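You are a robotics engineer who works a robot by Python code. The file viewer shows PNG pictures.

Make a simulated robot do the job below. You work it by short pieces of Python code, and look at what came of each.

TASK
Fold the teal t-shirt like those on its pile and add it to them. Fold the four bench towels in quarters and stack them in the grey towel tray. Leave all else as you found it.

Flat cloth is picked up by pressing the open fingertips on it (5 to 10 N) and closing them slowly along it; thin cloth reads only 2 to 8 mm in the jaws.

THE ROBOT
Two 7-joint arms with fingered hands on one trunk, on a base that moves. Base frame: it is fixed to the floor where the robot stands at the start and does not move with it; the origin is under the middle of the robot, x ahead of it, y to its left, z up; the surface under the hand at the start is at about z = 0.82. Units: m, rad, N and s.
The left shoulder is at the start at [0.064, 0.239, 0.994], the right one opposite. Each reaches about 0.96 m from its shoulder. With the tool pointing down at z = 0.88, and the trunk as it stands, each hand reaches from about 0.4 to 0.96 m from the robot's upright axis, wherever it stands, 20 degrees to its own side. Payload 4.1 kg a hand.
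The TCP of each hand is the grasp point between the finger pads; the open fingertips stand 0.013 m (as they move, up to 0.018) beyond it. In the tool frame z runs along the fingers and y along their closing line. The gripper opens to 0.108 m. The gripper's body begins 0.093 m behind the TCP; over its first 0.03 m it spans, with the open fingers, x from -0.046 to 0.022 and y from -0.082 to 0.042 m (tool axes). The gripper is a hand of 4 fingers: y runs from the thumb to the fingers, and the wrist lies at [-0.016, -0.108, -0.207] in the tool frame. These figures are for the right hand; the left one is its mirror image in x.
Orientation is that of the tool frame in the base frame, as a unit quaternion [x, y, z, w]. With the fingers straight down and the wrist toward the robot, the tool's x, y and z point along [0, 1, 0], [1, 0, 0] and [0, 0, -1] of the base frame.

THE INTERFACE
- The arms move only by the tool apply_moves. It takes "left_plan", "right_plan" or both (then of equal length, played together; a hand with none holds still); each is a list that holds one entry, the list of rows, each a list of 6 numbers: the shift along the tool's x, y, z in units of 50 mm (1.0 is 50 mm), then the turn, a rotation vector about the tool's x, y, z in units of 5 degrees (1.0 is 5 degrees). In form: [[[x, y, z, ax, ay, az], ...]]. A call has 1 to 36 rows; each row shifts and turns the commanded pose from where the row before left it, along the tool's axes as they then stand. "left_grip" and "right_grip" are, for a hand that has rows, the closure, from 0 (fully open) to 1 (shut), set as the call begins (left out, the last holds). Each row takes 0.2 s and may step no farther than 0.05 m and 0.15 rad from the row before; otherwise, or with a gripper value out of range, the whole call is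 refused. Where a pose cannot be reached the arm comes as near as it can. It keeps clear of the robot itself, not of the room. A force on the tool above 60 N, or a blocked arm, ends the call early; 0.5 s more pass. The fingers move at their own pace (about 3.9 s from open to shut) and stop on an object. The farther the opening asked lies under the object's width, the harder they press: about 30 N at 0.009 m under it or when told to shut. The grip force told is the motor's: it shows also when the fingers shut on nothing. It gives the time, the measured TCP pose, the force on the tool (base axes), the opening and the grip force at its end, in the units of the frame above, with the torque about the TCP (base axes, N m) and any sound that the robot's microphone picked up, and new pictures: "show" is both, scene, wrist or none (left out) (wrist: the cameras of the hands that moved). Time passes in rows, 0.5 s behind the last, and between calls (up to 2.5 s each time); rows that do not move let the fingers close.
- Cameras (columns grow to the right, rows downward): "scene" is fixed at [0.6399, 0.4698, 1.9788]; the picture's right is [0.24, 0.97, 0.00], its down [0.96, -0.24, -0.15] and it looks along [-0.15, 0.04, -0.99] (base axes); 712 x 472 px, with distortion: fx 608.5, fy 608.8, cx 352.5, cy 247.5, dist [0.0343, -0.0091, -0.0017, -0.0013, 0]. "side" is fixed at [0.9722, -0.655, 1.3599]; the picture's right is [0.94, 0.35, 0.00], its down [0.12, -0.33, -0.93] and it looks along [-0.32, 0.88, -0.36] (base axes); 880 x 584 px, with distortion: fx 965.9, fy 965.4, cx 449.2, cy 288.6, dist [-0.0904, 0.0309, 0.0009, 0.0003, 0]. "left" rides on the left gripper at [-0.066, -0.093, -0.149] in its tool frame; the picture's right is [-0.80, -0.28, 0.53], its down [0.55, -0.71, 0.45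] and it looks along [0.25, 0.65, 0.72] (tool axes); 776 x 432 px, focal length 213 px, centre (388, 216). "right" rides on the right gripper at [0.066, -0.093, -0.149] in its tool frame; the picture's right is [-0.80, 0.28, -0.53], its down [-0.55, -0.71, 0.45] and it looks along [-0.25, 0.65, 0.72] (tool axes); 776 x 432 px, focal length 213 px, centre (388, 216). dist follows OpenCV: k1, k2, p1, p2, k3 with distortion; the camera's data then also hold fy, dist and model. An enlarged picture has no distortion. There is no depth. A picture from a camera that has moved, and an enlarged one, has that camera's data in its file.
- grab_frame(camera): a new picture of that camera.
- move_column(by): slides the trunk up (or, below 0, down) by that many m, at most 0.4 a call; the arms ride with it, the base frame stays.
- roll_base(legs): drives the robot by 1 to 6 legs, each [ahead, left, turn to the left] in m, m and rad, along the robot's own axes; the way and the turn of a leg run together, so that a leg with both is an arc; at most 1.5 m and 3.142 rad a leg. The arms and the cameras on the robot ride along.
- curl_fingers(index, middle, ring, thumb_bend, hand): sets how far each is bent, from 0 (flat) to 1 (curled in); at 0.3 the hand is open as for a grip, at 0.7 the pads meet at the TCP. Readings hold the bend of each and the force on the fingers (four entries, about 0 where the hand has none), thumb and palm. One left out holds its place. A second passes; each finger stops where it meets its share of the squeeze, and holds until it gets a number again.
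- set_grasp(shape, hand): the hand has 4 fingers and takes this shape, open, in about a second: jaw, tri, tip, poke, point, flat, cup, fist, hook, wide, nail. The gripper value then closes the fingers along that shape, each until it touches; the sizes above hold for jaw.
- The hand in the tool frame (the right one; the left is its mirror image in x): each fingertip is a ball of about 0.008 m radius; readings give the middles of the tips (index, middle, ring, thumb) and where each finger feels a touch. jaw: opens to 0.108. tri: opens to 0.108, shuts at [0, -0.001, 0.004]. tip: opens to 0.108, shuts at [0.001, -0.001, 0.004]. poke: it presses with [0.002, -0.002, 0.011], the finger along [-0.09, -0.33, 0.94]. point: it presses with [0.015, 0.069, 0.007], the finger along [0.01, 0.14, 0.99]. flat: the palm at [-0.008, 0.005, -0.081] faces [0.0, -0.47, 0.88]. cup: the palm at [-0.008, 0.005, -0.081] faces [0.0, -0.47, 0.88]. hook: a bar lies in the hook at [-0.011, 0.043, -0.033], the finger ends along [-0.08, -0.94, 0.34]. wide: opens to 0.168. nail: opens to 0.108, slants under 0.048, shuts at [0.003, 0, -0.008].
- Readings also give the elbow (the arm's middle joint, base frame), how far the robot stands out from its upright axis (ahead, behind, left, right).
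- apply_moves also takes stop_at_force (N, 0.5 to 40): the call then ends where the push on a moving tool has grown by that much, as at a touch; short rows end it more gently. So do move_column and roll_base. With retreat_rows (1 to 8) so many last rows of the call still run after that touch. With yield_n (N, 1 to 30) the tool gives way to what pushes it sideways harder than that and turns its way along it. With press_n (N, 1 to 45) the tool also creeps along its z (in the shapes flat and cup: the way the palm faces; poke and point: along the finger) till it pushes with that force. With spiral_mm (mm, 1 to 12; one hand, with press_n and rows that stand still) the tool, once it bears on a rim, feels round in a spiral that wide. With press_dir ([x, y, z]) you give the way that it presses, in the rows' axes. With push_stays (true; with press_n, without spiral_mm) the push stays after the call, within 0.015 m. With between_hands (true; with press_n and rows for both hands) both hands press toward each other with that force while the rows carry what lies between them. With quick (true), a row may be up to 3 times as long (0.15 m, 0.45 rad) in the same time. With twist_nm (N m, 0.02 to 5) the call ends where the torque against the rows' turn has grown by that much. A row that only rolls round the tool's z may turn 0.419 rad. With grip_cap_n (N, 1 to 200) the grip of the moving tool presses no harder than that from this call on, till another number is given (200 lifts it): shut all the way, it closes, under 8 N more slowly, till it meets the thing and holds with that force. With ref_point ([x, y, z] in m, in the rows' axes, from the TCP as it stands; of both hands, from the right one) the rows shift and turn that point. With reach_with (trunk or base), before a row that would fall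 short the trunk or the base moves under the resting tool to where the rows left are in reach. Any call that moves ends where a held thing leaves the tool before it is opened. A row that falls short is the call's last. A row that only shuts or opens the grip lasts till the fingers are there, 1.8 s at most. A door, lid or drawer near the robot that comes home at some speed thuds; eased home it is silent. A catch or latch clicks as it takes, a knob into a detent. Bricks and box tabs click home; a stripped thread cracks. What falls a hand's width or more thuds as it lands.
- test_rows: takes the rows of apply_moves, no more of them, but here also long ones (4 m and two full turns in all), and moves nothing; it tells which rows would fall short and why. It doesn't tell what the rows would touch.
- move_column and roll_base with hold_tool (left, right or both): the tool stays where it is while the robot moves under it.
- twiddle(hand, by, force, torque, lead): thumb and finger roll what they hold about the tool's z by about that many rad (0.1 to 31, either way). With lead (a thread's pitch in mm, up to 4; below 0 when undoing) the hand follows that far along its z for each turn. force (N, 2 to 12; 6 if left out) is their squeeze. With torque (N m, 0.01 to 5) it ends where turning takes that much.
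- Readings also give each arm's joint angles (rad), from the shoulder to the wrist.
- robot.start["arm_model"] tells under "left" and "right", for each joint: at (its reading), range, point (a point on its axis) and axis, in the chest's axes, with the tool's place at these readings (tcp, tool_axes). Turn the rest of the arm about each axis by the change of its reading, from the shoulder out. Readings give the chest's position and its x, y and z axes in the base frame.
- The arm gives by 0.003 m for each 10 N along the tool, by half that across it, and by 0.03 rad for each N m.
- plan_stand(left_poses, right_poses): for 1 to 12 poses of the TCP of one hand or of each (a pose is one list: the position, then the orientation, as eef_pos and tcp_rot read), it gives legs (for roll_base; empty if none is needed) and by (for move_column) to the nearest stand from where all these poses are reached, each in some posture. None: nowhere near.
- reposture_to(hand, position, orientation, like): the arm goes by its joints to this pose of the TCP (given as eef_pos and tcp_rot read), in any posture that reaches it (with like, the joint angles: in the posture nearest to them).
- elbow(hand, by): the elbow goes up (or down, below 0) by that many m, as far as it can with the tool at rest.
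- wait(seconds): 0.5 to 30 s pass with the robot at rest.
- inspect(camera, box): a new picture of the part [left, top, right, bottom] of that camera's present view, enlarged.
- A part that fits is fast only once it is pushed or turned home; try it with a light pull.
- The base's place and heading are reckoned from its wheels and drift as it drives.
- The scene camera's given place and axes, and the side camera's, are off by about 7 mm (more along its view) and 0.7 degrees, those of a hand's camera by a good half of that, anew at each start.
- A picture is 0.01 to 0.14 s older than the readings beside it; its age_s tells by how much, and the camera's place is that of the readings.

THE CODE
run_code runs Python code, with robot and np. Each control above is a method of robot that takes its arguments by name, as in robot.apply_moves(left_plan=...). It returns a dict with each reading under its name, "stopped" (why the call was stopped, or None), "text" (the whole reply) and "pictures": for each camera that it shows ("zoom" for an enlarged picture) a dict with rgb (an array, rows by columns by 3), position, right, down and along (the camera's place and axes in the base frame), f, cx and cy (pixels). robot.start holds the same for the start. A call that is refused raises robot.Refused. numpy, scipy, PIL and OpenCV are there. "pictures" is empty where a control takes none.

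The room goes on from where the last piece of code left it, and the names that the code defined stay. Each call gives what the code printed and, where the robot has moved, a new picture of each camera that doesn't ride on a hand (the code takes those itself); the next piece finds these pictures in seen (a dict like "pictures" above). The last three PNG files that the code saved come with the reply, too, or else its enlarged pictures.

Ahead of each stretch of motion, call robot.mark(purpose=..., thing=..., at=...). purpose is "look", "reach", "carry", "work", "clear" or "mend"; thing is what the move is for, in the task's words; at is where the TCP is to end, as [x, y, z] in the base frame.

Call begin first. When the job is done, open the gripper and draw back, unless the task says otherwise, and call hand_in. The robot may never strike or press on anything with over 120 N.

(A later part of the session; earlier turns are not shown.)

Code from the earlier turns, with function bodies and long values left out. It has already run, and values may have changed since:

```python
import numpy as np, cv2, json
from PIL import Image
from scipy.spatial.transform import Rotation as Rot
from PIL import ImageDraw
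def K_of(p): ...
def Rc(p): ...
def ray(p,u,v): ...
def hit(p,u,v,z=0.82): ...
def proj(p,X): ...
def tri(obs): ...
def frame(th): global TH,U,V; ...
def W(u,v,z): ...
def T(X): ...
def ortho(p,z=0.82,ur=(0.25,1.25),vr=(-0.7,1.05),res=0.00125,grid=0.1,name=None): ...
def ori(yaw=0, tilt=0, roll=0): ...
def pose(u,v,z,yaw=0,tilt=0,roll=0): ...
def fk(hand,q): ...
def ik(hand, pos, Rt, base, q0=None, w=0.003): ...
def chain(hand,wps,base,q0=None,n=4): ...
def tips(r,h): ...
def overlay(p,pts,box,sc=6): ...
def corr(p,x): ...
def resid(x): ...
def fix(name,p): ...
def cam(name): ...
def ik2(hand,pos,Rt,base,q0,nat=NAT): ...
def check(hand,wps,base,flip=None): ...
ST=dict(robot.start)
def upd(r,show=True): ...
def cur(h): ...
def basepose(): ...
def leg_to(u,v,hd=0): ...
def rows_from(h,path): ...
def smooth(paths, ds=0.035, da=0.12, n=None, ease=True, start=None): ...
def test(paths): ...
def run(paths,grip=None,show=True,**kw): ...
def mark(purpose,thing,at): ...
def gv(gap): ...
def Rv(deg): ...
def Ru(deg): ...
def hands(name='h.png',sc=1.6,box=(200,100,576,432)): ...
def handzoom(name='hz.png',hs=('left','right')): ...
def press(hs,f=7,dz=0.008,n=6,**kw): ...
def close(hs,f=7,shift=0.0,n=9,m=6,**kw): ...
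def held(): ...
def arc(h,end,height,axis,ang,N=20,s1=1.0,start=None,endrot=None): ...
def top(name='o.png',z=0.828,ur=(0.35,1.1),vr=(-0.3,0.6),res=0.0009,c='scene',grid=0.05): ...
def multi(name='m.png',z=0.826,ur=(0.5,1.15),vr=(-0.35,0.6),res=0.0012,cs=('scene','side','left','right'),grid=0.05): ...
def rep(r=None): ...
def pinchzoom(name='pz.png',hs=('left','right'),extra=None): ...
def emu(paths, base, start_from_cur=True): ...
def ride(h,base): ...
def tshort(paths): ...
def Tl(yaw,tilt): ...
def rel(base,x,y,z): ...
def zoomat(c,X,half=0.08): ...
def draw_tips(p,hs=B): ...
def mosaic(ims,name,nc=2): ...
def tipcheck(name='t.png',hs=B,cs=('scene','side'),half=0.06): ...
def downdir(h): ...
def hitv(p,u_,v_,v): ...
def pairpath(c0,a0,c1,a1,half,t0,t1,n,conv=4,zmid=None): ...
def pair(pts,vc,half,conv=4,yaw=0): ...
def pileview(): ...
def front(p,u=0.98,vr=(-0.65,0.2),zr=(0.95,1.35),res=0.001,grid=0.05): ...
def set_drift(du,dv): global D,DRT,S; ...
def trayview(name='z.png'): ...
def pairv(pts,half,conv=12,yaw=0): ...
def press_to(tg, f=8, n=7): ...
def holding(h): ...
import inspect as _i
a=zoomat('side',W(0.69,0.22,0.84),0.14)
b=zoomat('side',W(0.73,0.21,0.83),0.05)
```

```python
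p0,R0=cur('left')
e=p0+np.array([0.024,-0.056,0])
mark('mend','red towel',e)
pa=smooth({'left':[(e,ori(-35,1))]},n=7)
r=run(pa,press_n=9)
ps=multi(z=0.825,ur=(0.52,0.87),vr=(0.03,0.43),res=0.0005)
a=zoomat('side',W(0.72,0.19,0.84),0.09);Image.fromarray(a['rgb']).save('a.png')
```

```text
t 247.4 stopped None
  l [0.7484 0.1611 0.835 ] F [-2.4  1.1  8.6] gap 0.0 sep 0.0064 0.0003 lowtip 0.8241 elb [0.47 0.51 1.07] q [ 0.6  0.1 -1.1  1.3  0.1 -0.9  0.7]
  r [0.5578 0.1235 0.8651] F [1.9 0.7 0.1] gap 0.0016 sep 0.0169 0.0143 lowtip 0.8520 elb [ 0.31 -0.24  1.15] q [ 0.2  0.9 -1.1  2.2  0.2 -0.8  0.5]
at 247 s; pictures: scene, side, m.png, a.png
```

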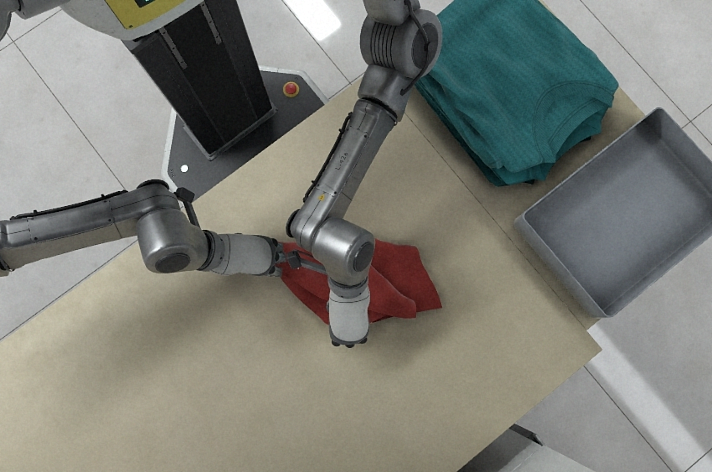

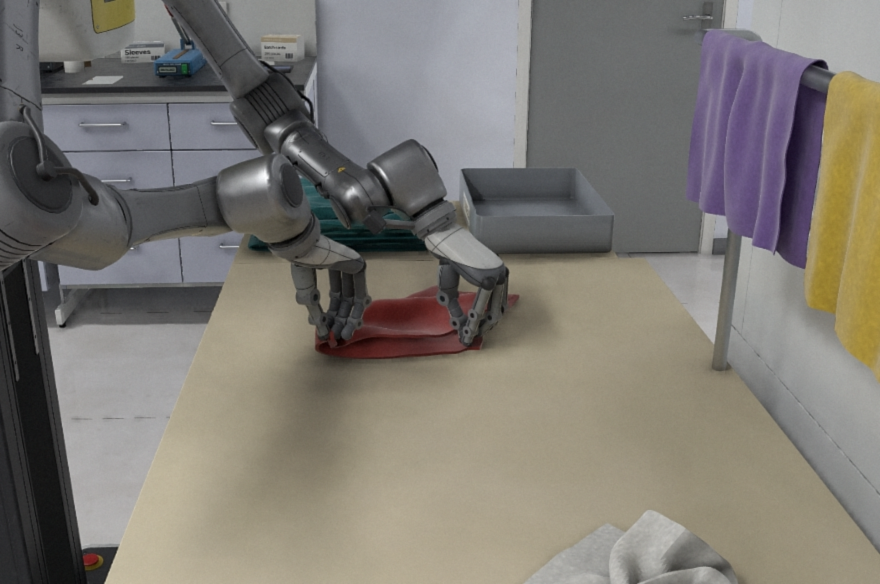

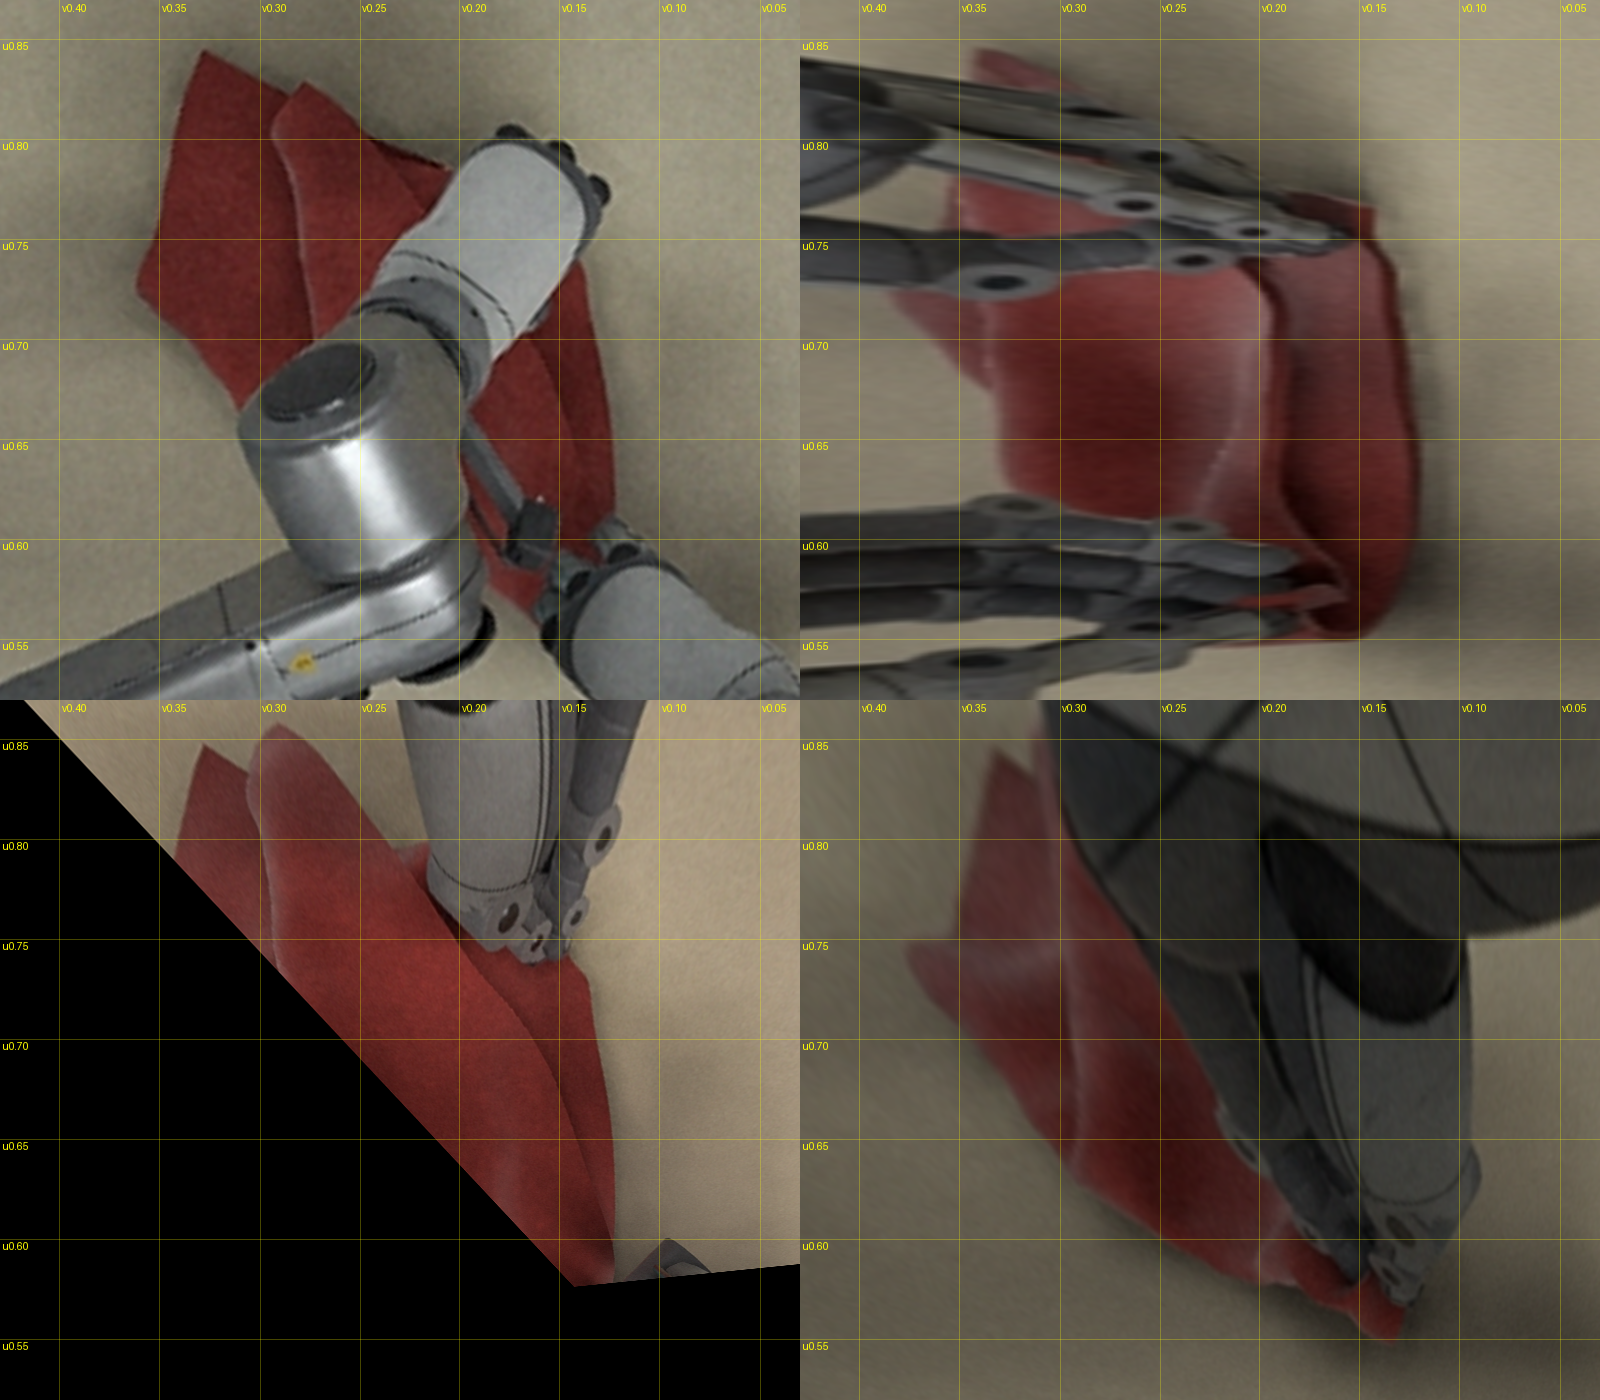

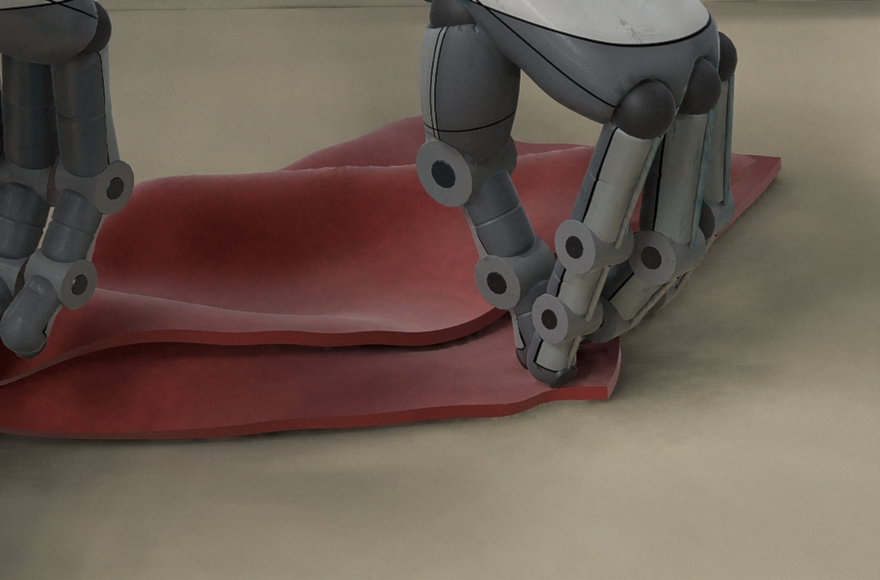

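```python
pr,Rr=cur('right')
pa=smooth({'left':[((0.762,0.185,0.885),ori(-30,0,-8)),((0.80,0.31,0.97),ori(-15,0,-30)),((0.82,0.40,1.03),ori(-5,0,-48)),((0.82,0.405,1.035),ori(-5,0,-50))],
           'right':[(pr+np.array([0,0,0.01]),Rr),((0.62,0.12,0.98),ori(35,5)),((0.76,0.13,1.17),ori(18,12)),((0.82,0.14,1.24),ori(10,15))]},ds=0.04)
tshort(pa)
```

```text
16 every row is in reach
at 247 s; pictures: scene, side
```

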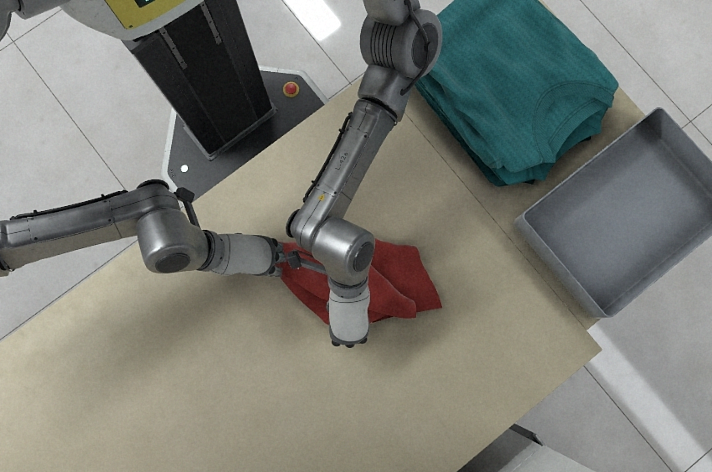

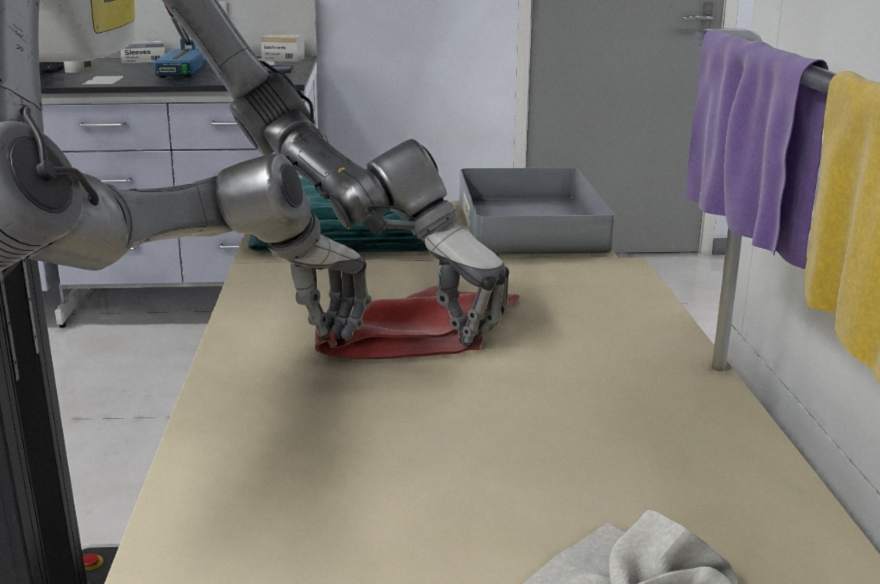

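```python
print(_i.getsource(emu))
emu(pa)
```

```text
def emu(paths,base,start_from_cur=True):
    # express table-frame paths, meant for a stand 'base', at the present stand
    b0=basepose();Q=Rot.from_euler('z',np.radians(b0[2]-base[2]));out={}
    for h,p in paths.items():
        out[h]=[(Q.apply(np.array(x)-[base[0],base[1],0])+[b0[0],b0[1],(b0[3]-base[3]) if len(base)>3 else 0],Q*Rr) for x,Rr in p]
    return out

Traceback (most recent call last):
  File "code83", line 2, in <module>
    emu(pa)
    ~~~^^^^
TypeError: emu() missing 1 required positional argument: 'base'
at 247 s; pictures: none, as the robot has not moved
```

```python
mark('mend','red towel',(0.82,0.14,1.24))
r=run(pa,grip={'left':gv(0.075)})
hands()
a=zoomat('side',W(0.80,0.18,1.03),0.24);Image.fromarray(a['rgb']).save('a.png')
b=zoomat('scene',W(0.80,0.2,1.03),0.18);Image.fromarray(b['rgb']).save('b.png')
```

```text
t 251.9 stopped None
  l [0.8207 0.4039 1.0319] F [0.4 1.1 1.9] gap 0.0736 sep 0.0908 0.0912 lowtip 1.0023 elb [0.41 0.71 1.1 ] q [ 0.4  0.6 -0.4  1.8  1.  -0.9  0.8]
  r [0.8206 0.1404 1.2398] F [-0.4 -0.2 -1.3] gap 0.0013 sep 0.0157 0.0130 lowtip 1.2284 elb [ 0.53 -0.18  1.25] q [ 0.9  0.8 -0.7  2.2  0.5 -1.5  1. ]
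at 254 s; pictures: scene, side, h.png, a.png, b.png
```

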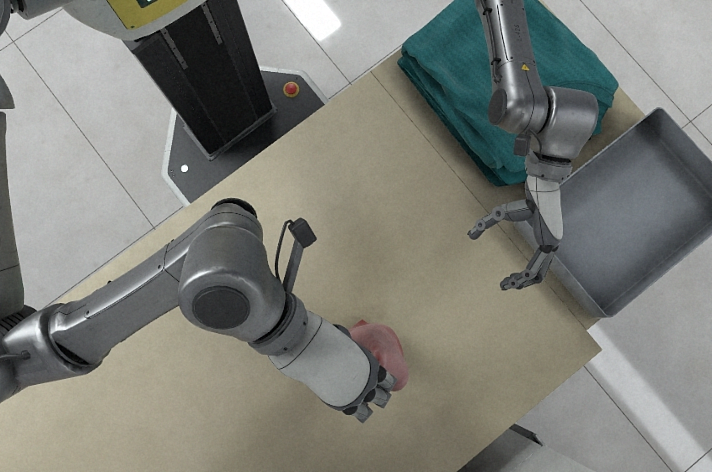

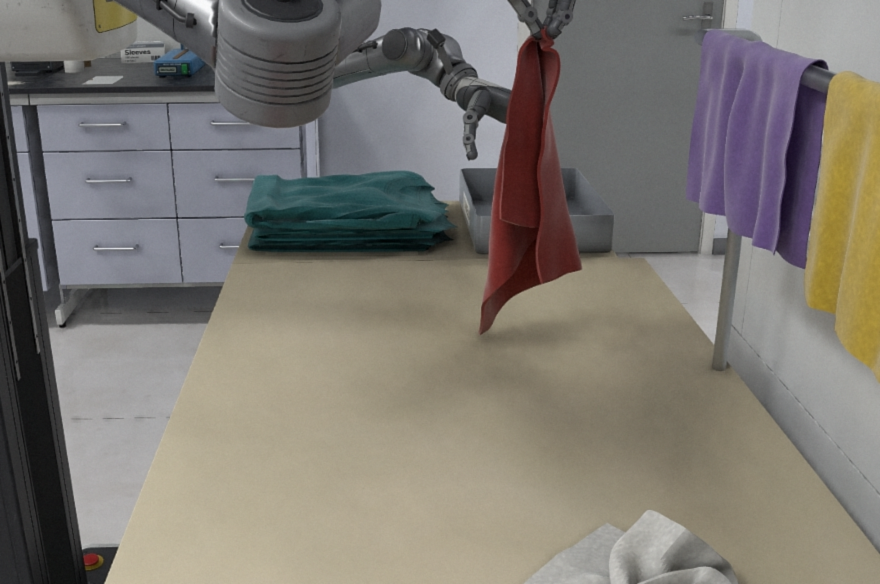

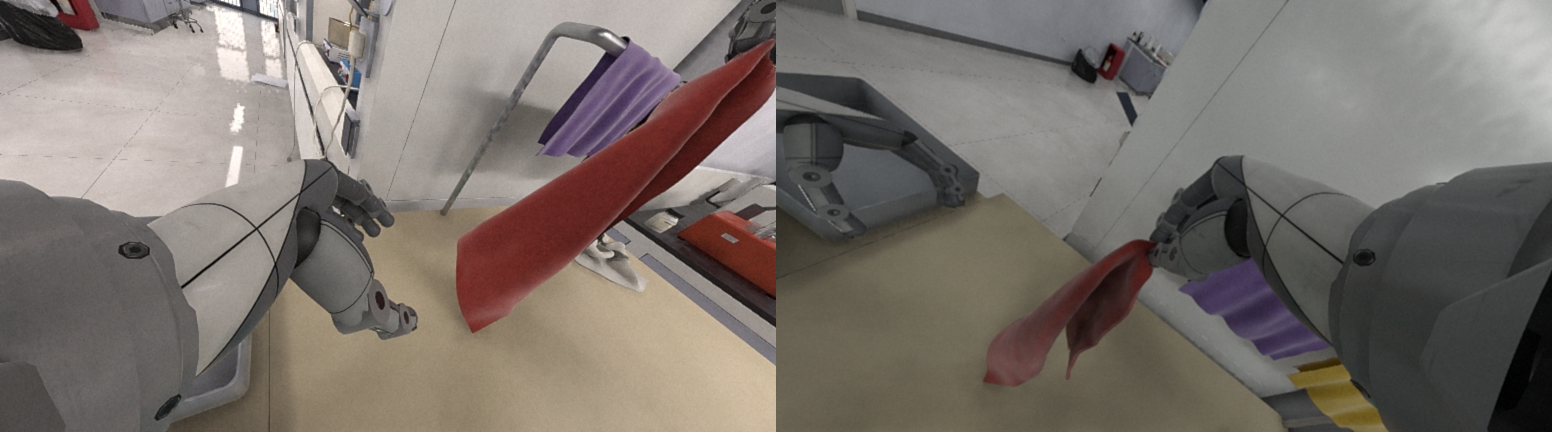

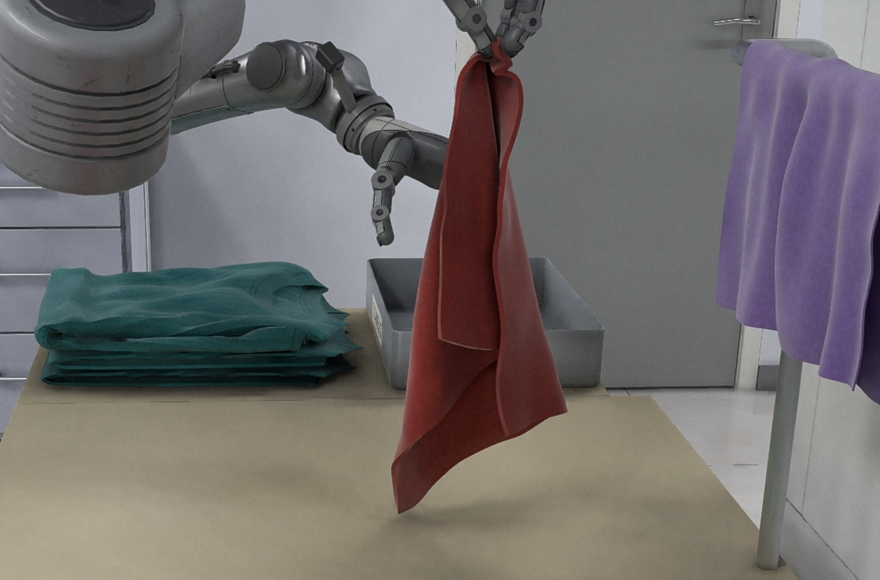

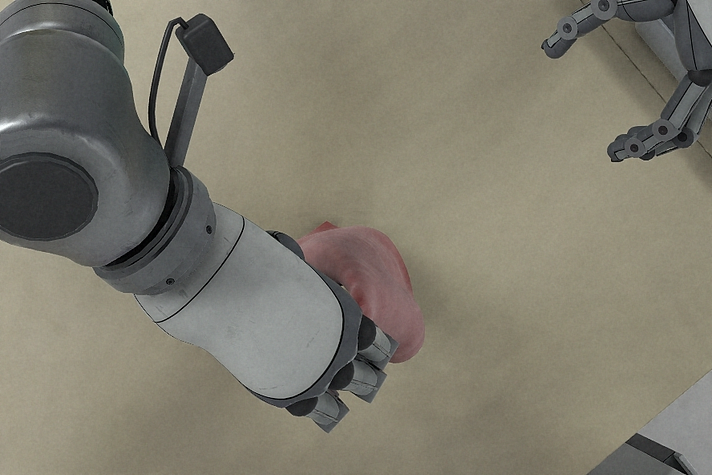

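```python
zr=robot.inspect(camera='right',box=[190,220,400,400])['pictures']['zoom'];Image.fromarray(zr['rgb']).save('zr.png');print(zr['rgb'].shape)
zs=zoomat('side',W(0.78,0.11,1.0),0.08);Image.fromarray(zs['rgb']).save('zs.png')
pr_=cam('right')
X,res=tri([(a,440,340),(pr_,292,378)]);print(T(X),res)
X,res=tri([(a,400,513),(pr_,208,381),(cam('left'),473,332)]);print(T(X),res)
```

```text
(432, 776, 3)
[0.7874 0.1101 1.0094] [0.0061 0.0061]
[0.7712 0.1953 0.8238] [0.0037 0.0028 0.001 ]
at 256 s; pictures: zr.png, zs.png
```

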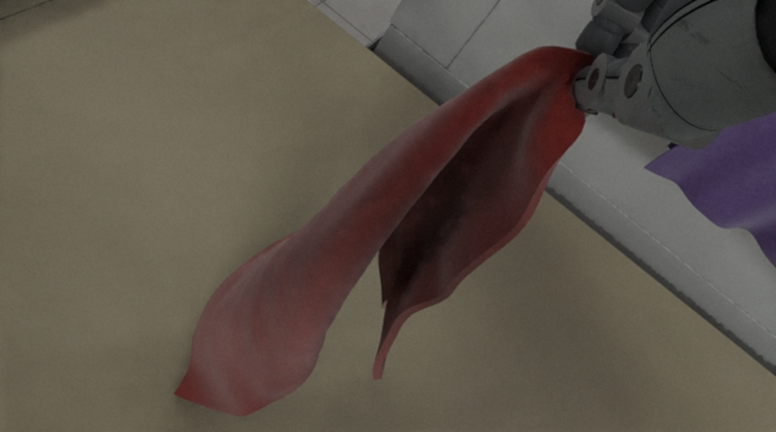

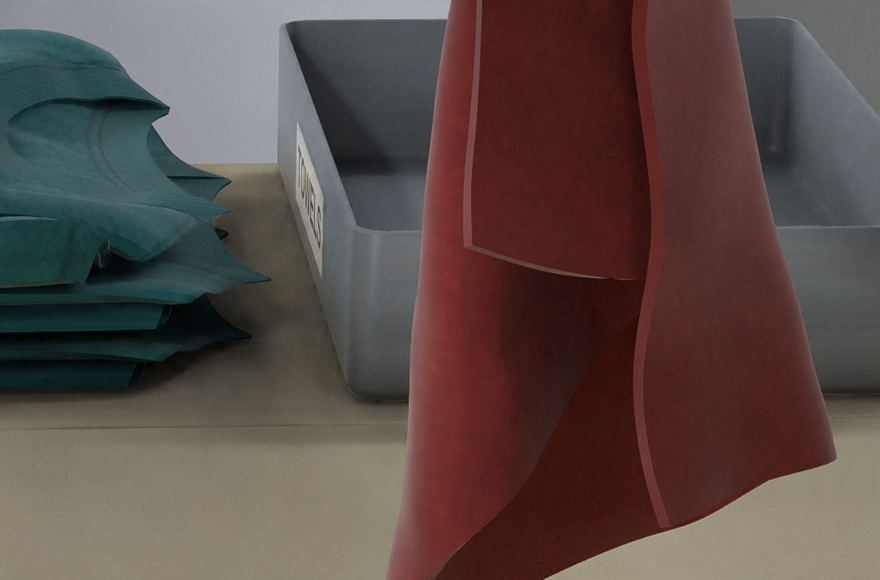

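```python
for nm,sp in (('A1',(468,247)),('B2',(667,527)),('A1edge',(635,280))):
    for rp in ((378,378),(383,303),(378,250),(310,375),(245,414)):
        X,res=tri([(zs,*sp),(zr,*rp)]);print(nm,rp,np.round(T(X),3),res)
pl=cam('left')
zl=robot.inspect(camera='left',box=[440,20,776,350])['pictures']['zoom']
def epi(pic,src,sp,vs):
    I=Image.fromarray(pic['rgb']);d=ImageDraw.Draw(I)
    for v in vs:
        q=proj(pic,W(*hitv(src,*sp,v)))[0];d.ellipse([q[0]-2,q[1]-2,q[0]+2,q[1]+2],fill=(0,255,0));d.text((q[0]+3,q[1]),'%.2f'%v,fill=(255,255,0))
    return I
mosaic([epi(zr,zs,(468,247),np.arange(0.06,0.22,0.02)),epi(zl,zs,(468,247),np.arange(0.06,0.22,0.02))],'e.png')
```

```text
A1 (378, 378) [0.787 0.115 1.012] [0.001 0.001]
A1 (383, 303) [0.802 0.136 1.01 ] [0.0125 0.0125]
A1 (378, 250) [0.813 0.157 1.008] [0.022 0.022]
A1 (310, 375) [0.783 0.144 1.001] [0.0089 0.0089]
A1 (245, 414) [0.772 0.158 0.996] [0.0217 0.0217]
B2 (378, 378) [0.828 0.097 0.93 ] [0.0173 0.0173]
B2 (383, 303) [0.849 0.124 0.925] [0.0006 0.0006]
B2 (378, 250) [0.864 0.15  0.919] [0.0111 0.0111]
B2 (310, 375) [0.824 0.133 0.915] [0.0277 0.0277]
B2 (245, 414) [0.81  0.149 0.909] [0.0439 0.0439]
A1edge (378, 378) [0.813 0.11  0.998] [0.0221 0.0221]
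A1edge (383, 303) [0.83  0.132 0.994] [0.0081 0.0081]
A1edge (378, 250) [0.843 0.155 0.99 ] [0.0017 0.0017]
A1edge (310, 375) [0.809 0.14  0.987] [0.031 0.031]
A1edge (245, 414) [0.797 0.153 0.983] [0.0446 0.0446]
at 256 s; pictures: e.png
```

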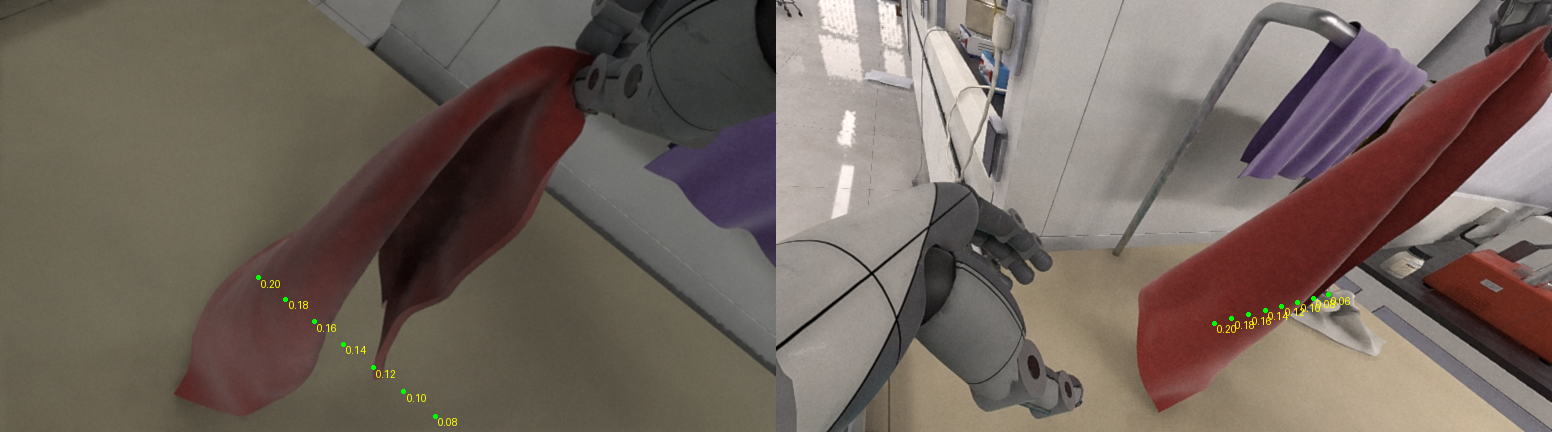

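```python
print({k:v for k,v in ST.items() if 'allow' in k})
def plan(ry,ly,roll,A2=(0.84,0.27,1.255)):
    d=np.radians(ry-10);Q=Rot.from_euler('z',d)
    A1=np.array(A2)+Q.apply([-0.0336,-0.0254,-0.228])
    Rl=ori(ly,0,roll);zt=T(Rl.apply([0,0,1.]))
    pre=A1-0.06*zt+np.array([0,0,0.012])
    print('A1',A1.round(3),'pre',pre.round(3),'z',zt.round(2))
    return smooth({'left':[((0.745,0.39,1.04),ori((ly-5)/2,0,(roll-50)/2)),(pre,Rl)],'right':[((0.83,0.19,1.25),ori((10+ry)/2,15)),(A2,ori(ry,15))]},da=0.13)
for ry,ly,ro in ((-35,65,-80),(-25,70,-80),(-45,60,-80)):
    pa=plan(ry,ly,ro);tshort(pa)
```

```text
{"left joints allow a turn about the tool's z of": [3.142, -2.443], "right joints allow a turn about the tool's z of": [0.698, -4.189]}
A1 [0.798 0.276 1.027] pre [0.745 0.301 1.049] z [ 0.89 -0.42 -0.17]
13 every row is in reach
A1 [0.798 0.268 1.027] pre [0.742 0.289 1.049] z [ 0.93 -0.34 -0.17]
13 every row is in reach
A1 [0.8   0.283 1.027] pre [0.749 0.312 1.049] z [ 0.85 -0.49 -0.17]
12 every row is in reach
at 256 s; pictures: scene, side
```

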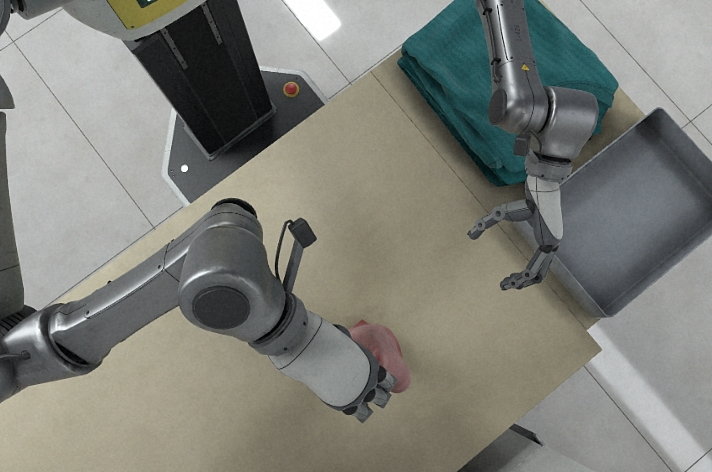

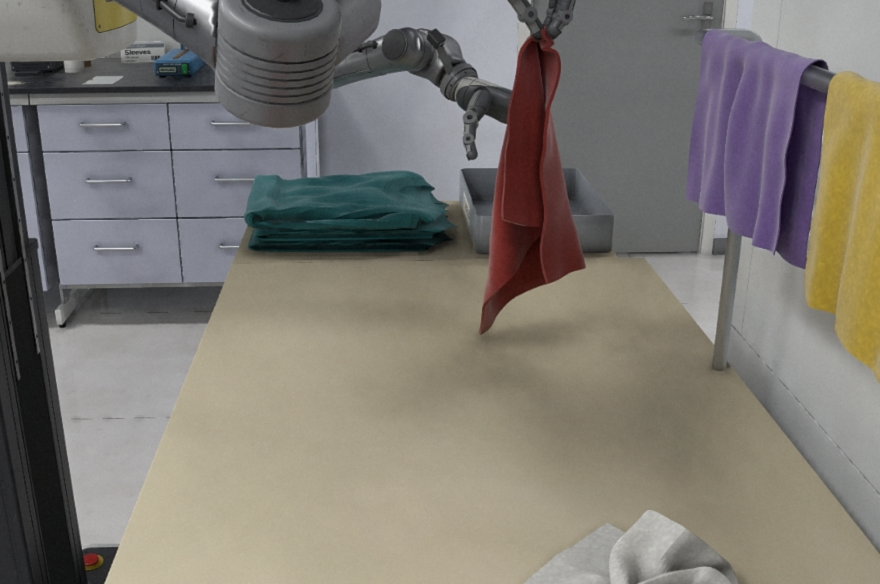

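```python
pa=plan(-35,65,-80)
mark('mend','red towel',(0.745,0.301,1.049))
r=run(pa,grip={'left':gv(0.044)})
hands()
zs=zoomat('side',W(0.78,0.28,1.03),0.10);Image.fromarray(zs['rgb']).save('zs.png')
zr=robot.inspect(camera='right',box=[150,200,430,432])['pictures']['zoom'];zl=robot.inspect(camera='left',box=[300,130,580,360])['pictures']['zoom']
mosaic([Image.fromarray(zl['rgb']),Image.fromarray(zr['rgb'])],'z2.png')
print(zl['rgb'].shape,zr['rgb'].shape)
```

```text
A1 [0.798 0.276 1.027] pre [0.745 0.301 1.049] z [ 0.89 -0.42 -0.17]
t 261.1 stopped None
  l [0.7442 0.3016 1.0493] F [ 0.4 -0.3  1.1] gap 0.0432 sep 0.0602 0.0597 lowtip 1.0141 elb [0.29 0.54 1.01] q [ 0.1  0.1 -0.9  1.7 -1.3 -1.1  2.9]
  r [0.84   0.2698 1.2551] F [ 1.3  0.9 -0.2] gap 0.0008 sep 0.0161 0.0059 lowtip 1.2441 elb [0.64 0.01 1.42] q [ 1.5  0.5 -1.4  1.8  0.8 -2.   2.1]
(432, 776, 3) (432, 776, 3)
at 263 s; pictures: scene, side, h.png, zs.png, z2.png
```

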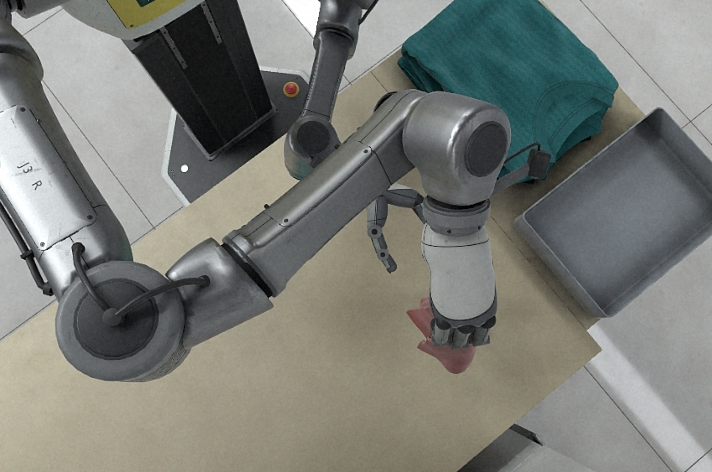

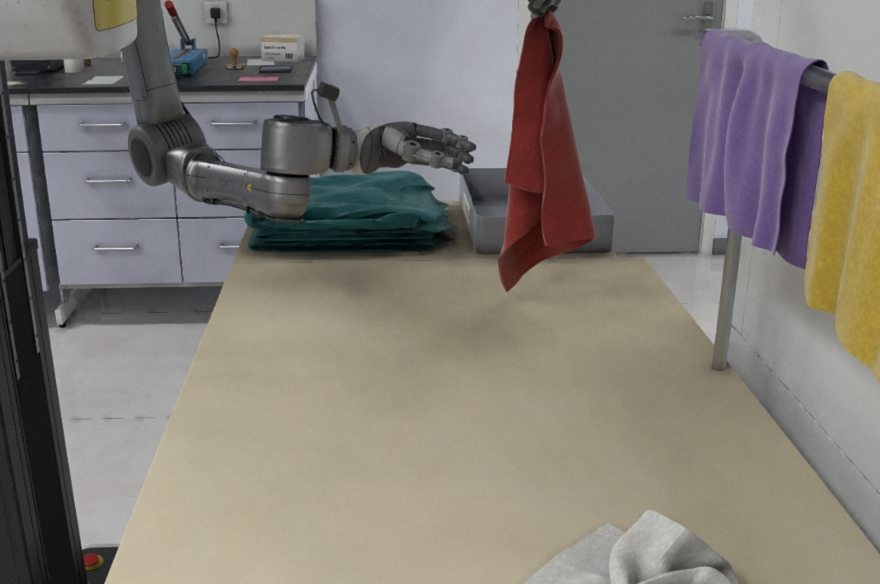

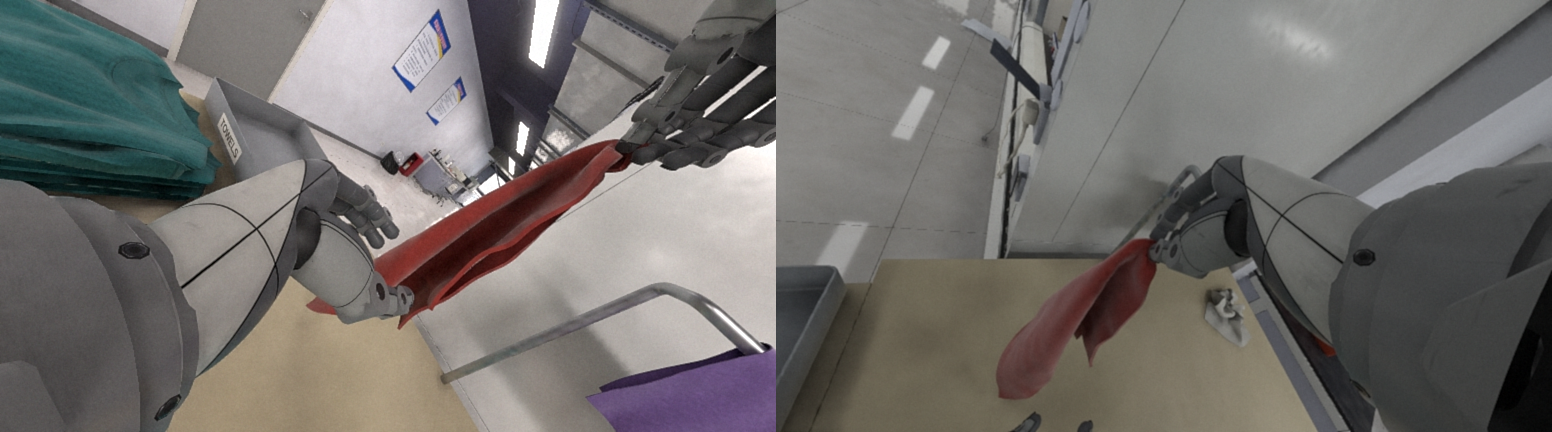

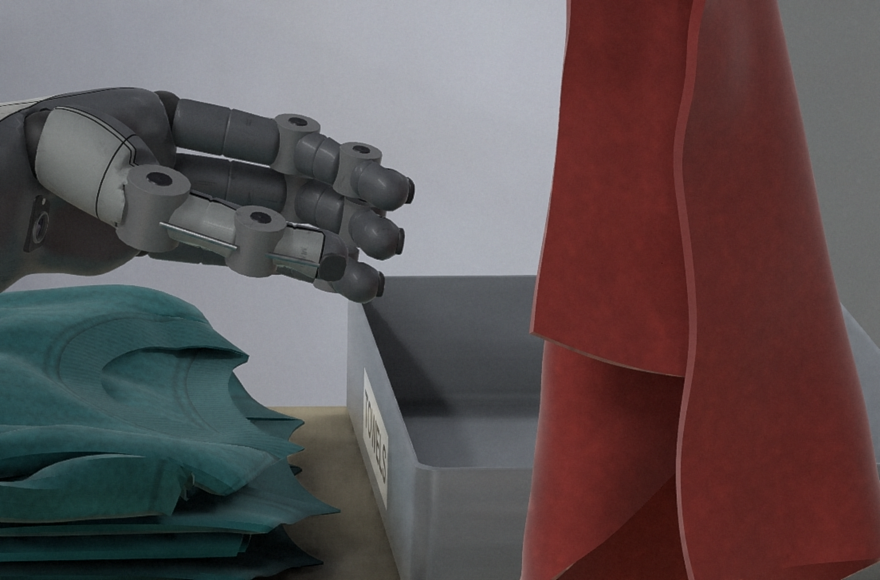

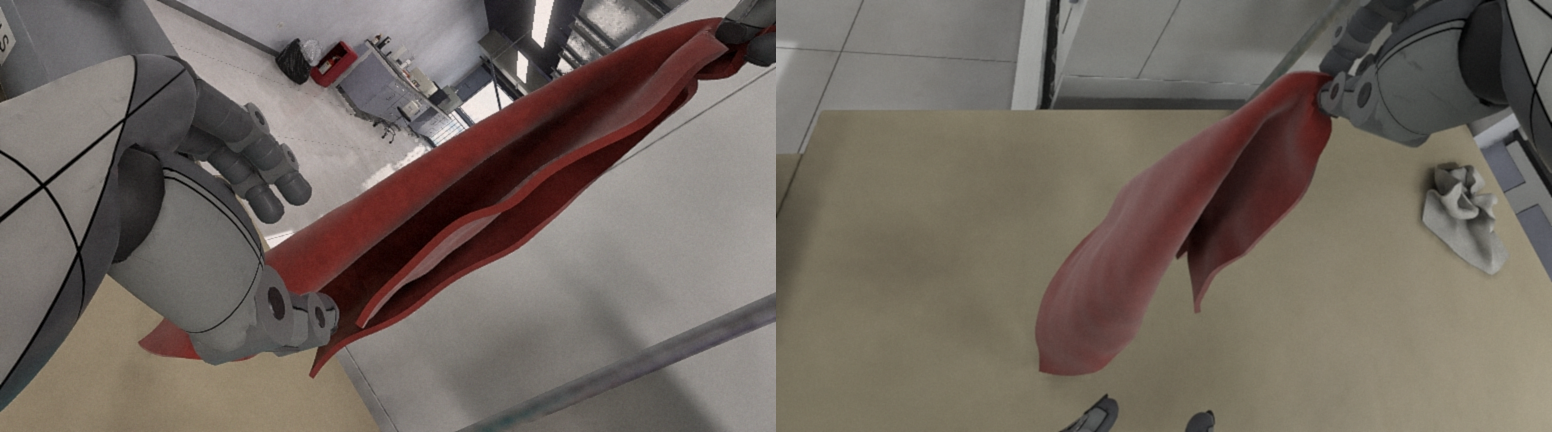

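```python
X,res=tri([(zs,532,334),(zl,360,327),(zr,422,312)]);A1=T(X);print(A1,res)
X,res=tri([(zl,360,327),(zr,422,312)]);print(T(X),res)
X,res=tri([(zs,684,376),(zr,411,256)]);print(T(X),res)
X,res=tri([(zs,543,250),(zl,400,275)]);print(T(X),res)
X,res=tri([(zs,557,140),(zl,450,222)]);print(T(X),res)
print([np.round(T(x),3) for x in tips(ST,'left')])
print([j['range'] for j in robot.start['arm_model']['left']['joints']] if 'joints' in robot.start['arm_model']['left'] else robot.start['arm_model']['left'])
```

```text
[0.8047 0.25   1.0227] [0.0034 0.002  0.0041]
[0.8016 0.2506 1.0237] [0.0024 0.0024]
[0.8522 0.2478 1.0075] [0.0082 0.0082]
[0.8132 0.2585 1.0543] [0.004 0.004]
[0.8174 0.2668 1.0925] [0.0063 0.0063]
[array([0.762, 0.327, 1.057]), array([0.758, 0.328, 1.04 ]), array([0.753, 0.33 , 1.022]), array([0.733, 0.274, 1.045])]
{'at': [-0.28763, 1.35787, 0.92031, 2.28115, 1.51739, -1.61286, 0.48066], 'range': [[-1.15192, 2.96706], [-0.40143, 2.56563], [-2.56563, 2.56563], [0.03491, 2.51327], [-2.86234, 2.86234], [-2.00713, 2.00713], [-3.00197, 3.00197]], 'point': [[0.067, 0.1638, 0.0008], [0.0608, 0.2371, 0.0018], [0.0449, 0.3487, -0.0201], [0.0322, 0.6163, -0.0526], [0.1165, 0.5954, 0.0153], [0.2927, 0.5494, 0.1618], [0.3261, 0.5495, 0.1181]], 'axis': [[0.0009, -0.9548, -0.2973], [0.9597, 0.0844, -0.268], [0.1386, -0.9718, 0.1905], [0.6158, -0.0661, -0.7851], [-0.6784, 0.4622, -0.5711], [-0.3671, -0.8866, -0.2814], [-0.6072, -0.0007, 0.7946]], 'slides': [False, False, False, False, False, False, False], 'tcp': [0.4023, 0.5334, -0.0444], 'tool_axes': [[-0.0003, 1.0, 0.0007], [1.0, 0.0003, 0.0068], [0.0068, 0.0007, -1.0]]}
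at 263 s; pictures: none, as the robot has not moved
```

```python
Rl=ori(65,0,-80)
mark('reach','red towel',(0.826,0.251,1.042))
pa=smooth({'left':[((0.778,0.259,1.045),Rl),((0.826,0.251,1.042),Rl)]},n=6)
if tshort(pa):
    r=run(pa)
    r=upd(robot.apply_moves(left_plan=[[[0]*6]],left_grip=1.0))
hands()
zs=zoomat('side',W(0.81,0.26,1.04),0.09);Image.fromarray(zs['rgb']).save('zs.png')
zr=robot.inspect(camera='right',box=[150,200,430,432])['pictures']['zoom'];zl=robot.inspect(camera='left',box=[330,170,510,330])['pictures']['zoom']
mosaic([Image.fromarray(zl['rgb']),Image.fromarray(zr['rgb'])],'z2.png')
```

```text
6 every row is in reach
t 265.3 stopped None
  l [0.8262 0.2508 1.042 ] F [ 1.7 -1.9  2.6] gap 0.0432 sep 0.0602 0.0597 lowtip 1.0067 elb [0.37 0.48 1.03] q [ 0.3 -0.  -0.8  1.4 -1.2 -1.1  3. ]
  r [0.8406 0.2695 1.2553] F [ 0.5  1.3 -0.7] gap 0.0008 sep 0.0161 0.0059 lowtip 1.2443 elb [0.64 0.01 1.42] q [ 1.5  0.5 -1.4  1.9  0.8 -2.   2.1]
t 268.3 stopped None
  l [0.826  0.2508 1.0421] F [ 1.9 -1.7  3.3] gap 0.0 sep 0.0148 0.0121 lowtip 1.0073 elb [0.37 0.48 1.03] q [ 0.3 -0.  -0.8  1.4 -1.2 -1.1  3. ]
  r [0.8405 0.2694 1.2548] F [ 0.5  1.1 -1.3] gap 0.0005 sep 0.0161 0.0059 lowtip 1.2438 elb [0.64 0.01 1.42] q [ 1.5  0.5 -1.4  1.8  0.8 -2.   2.1]
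at 270 s; pictures: scene, side, h.png, zs.png, z2.png
```

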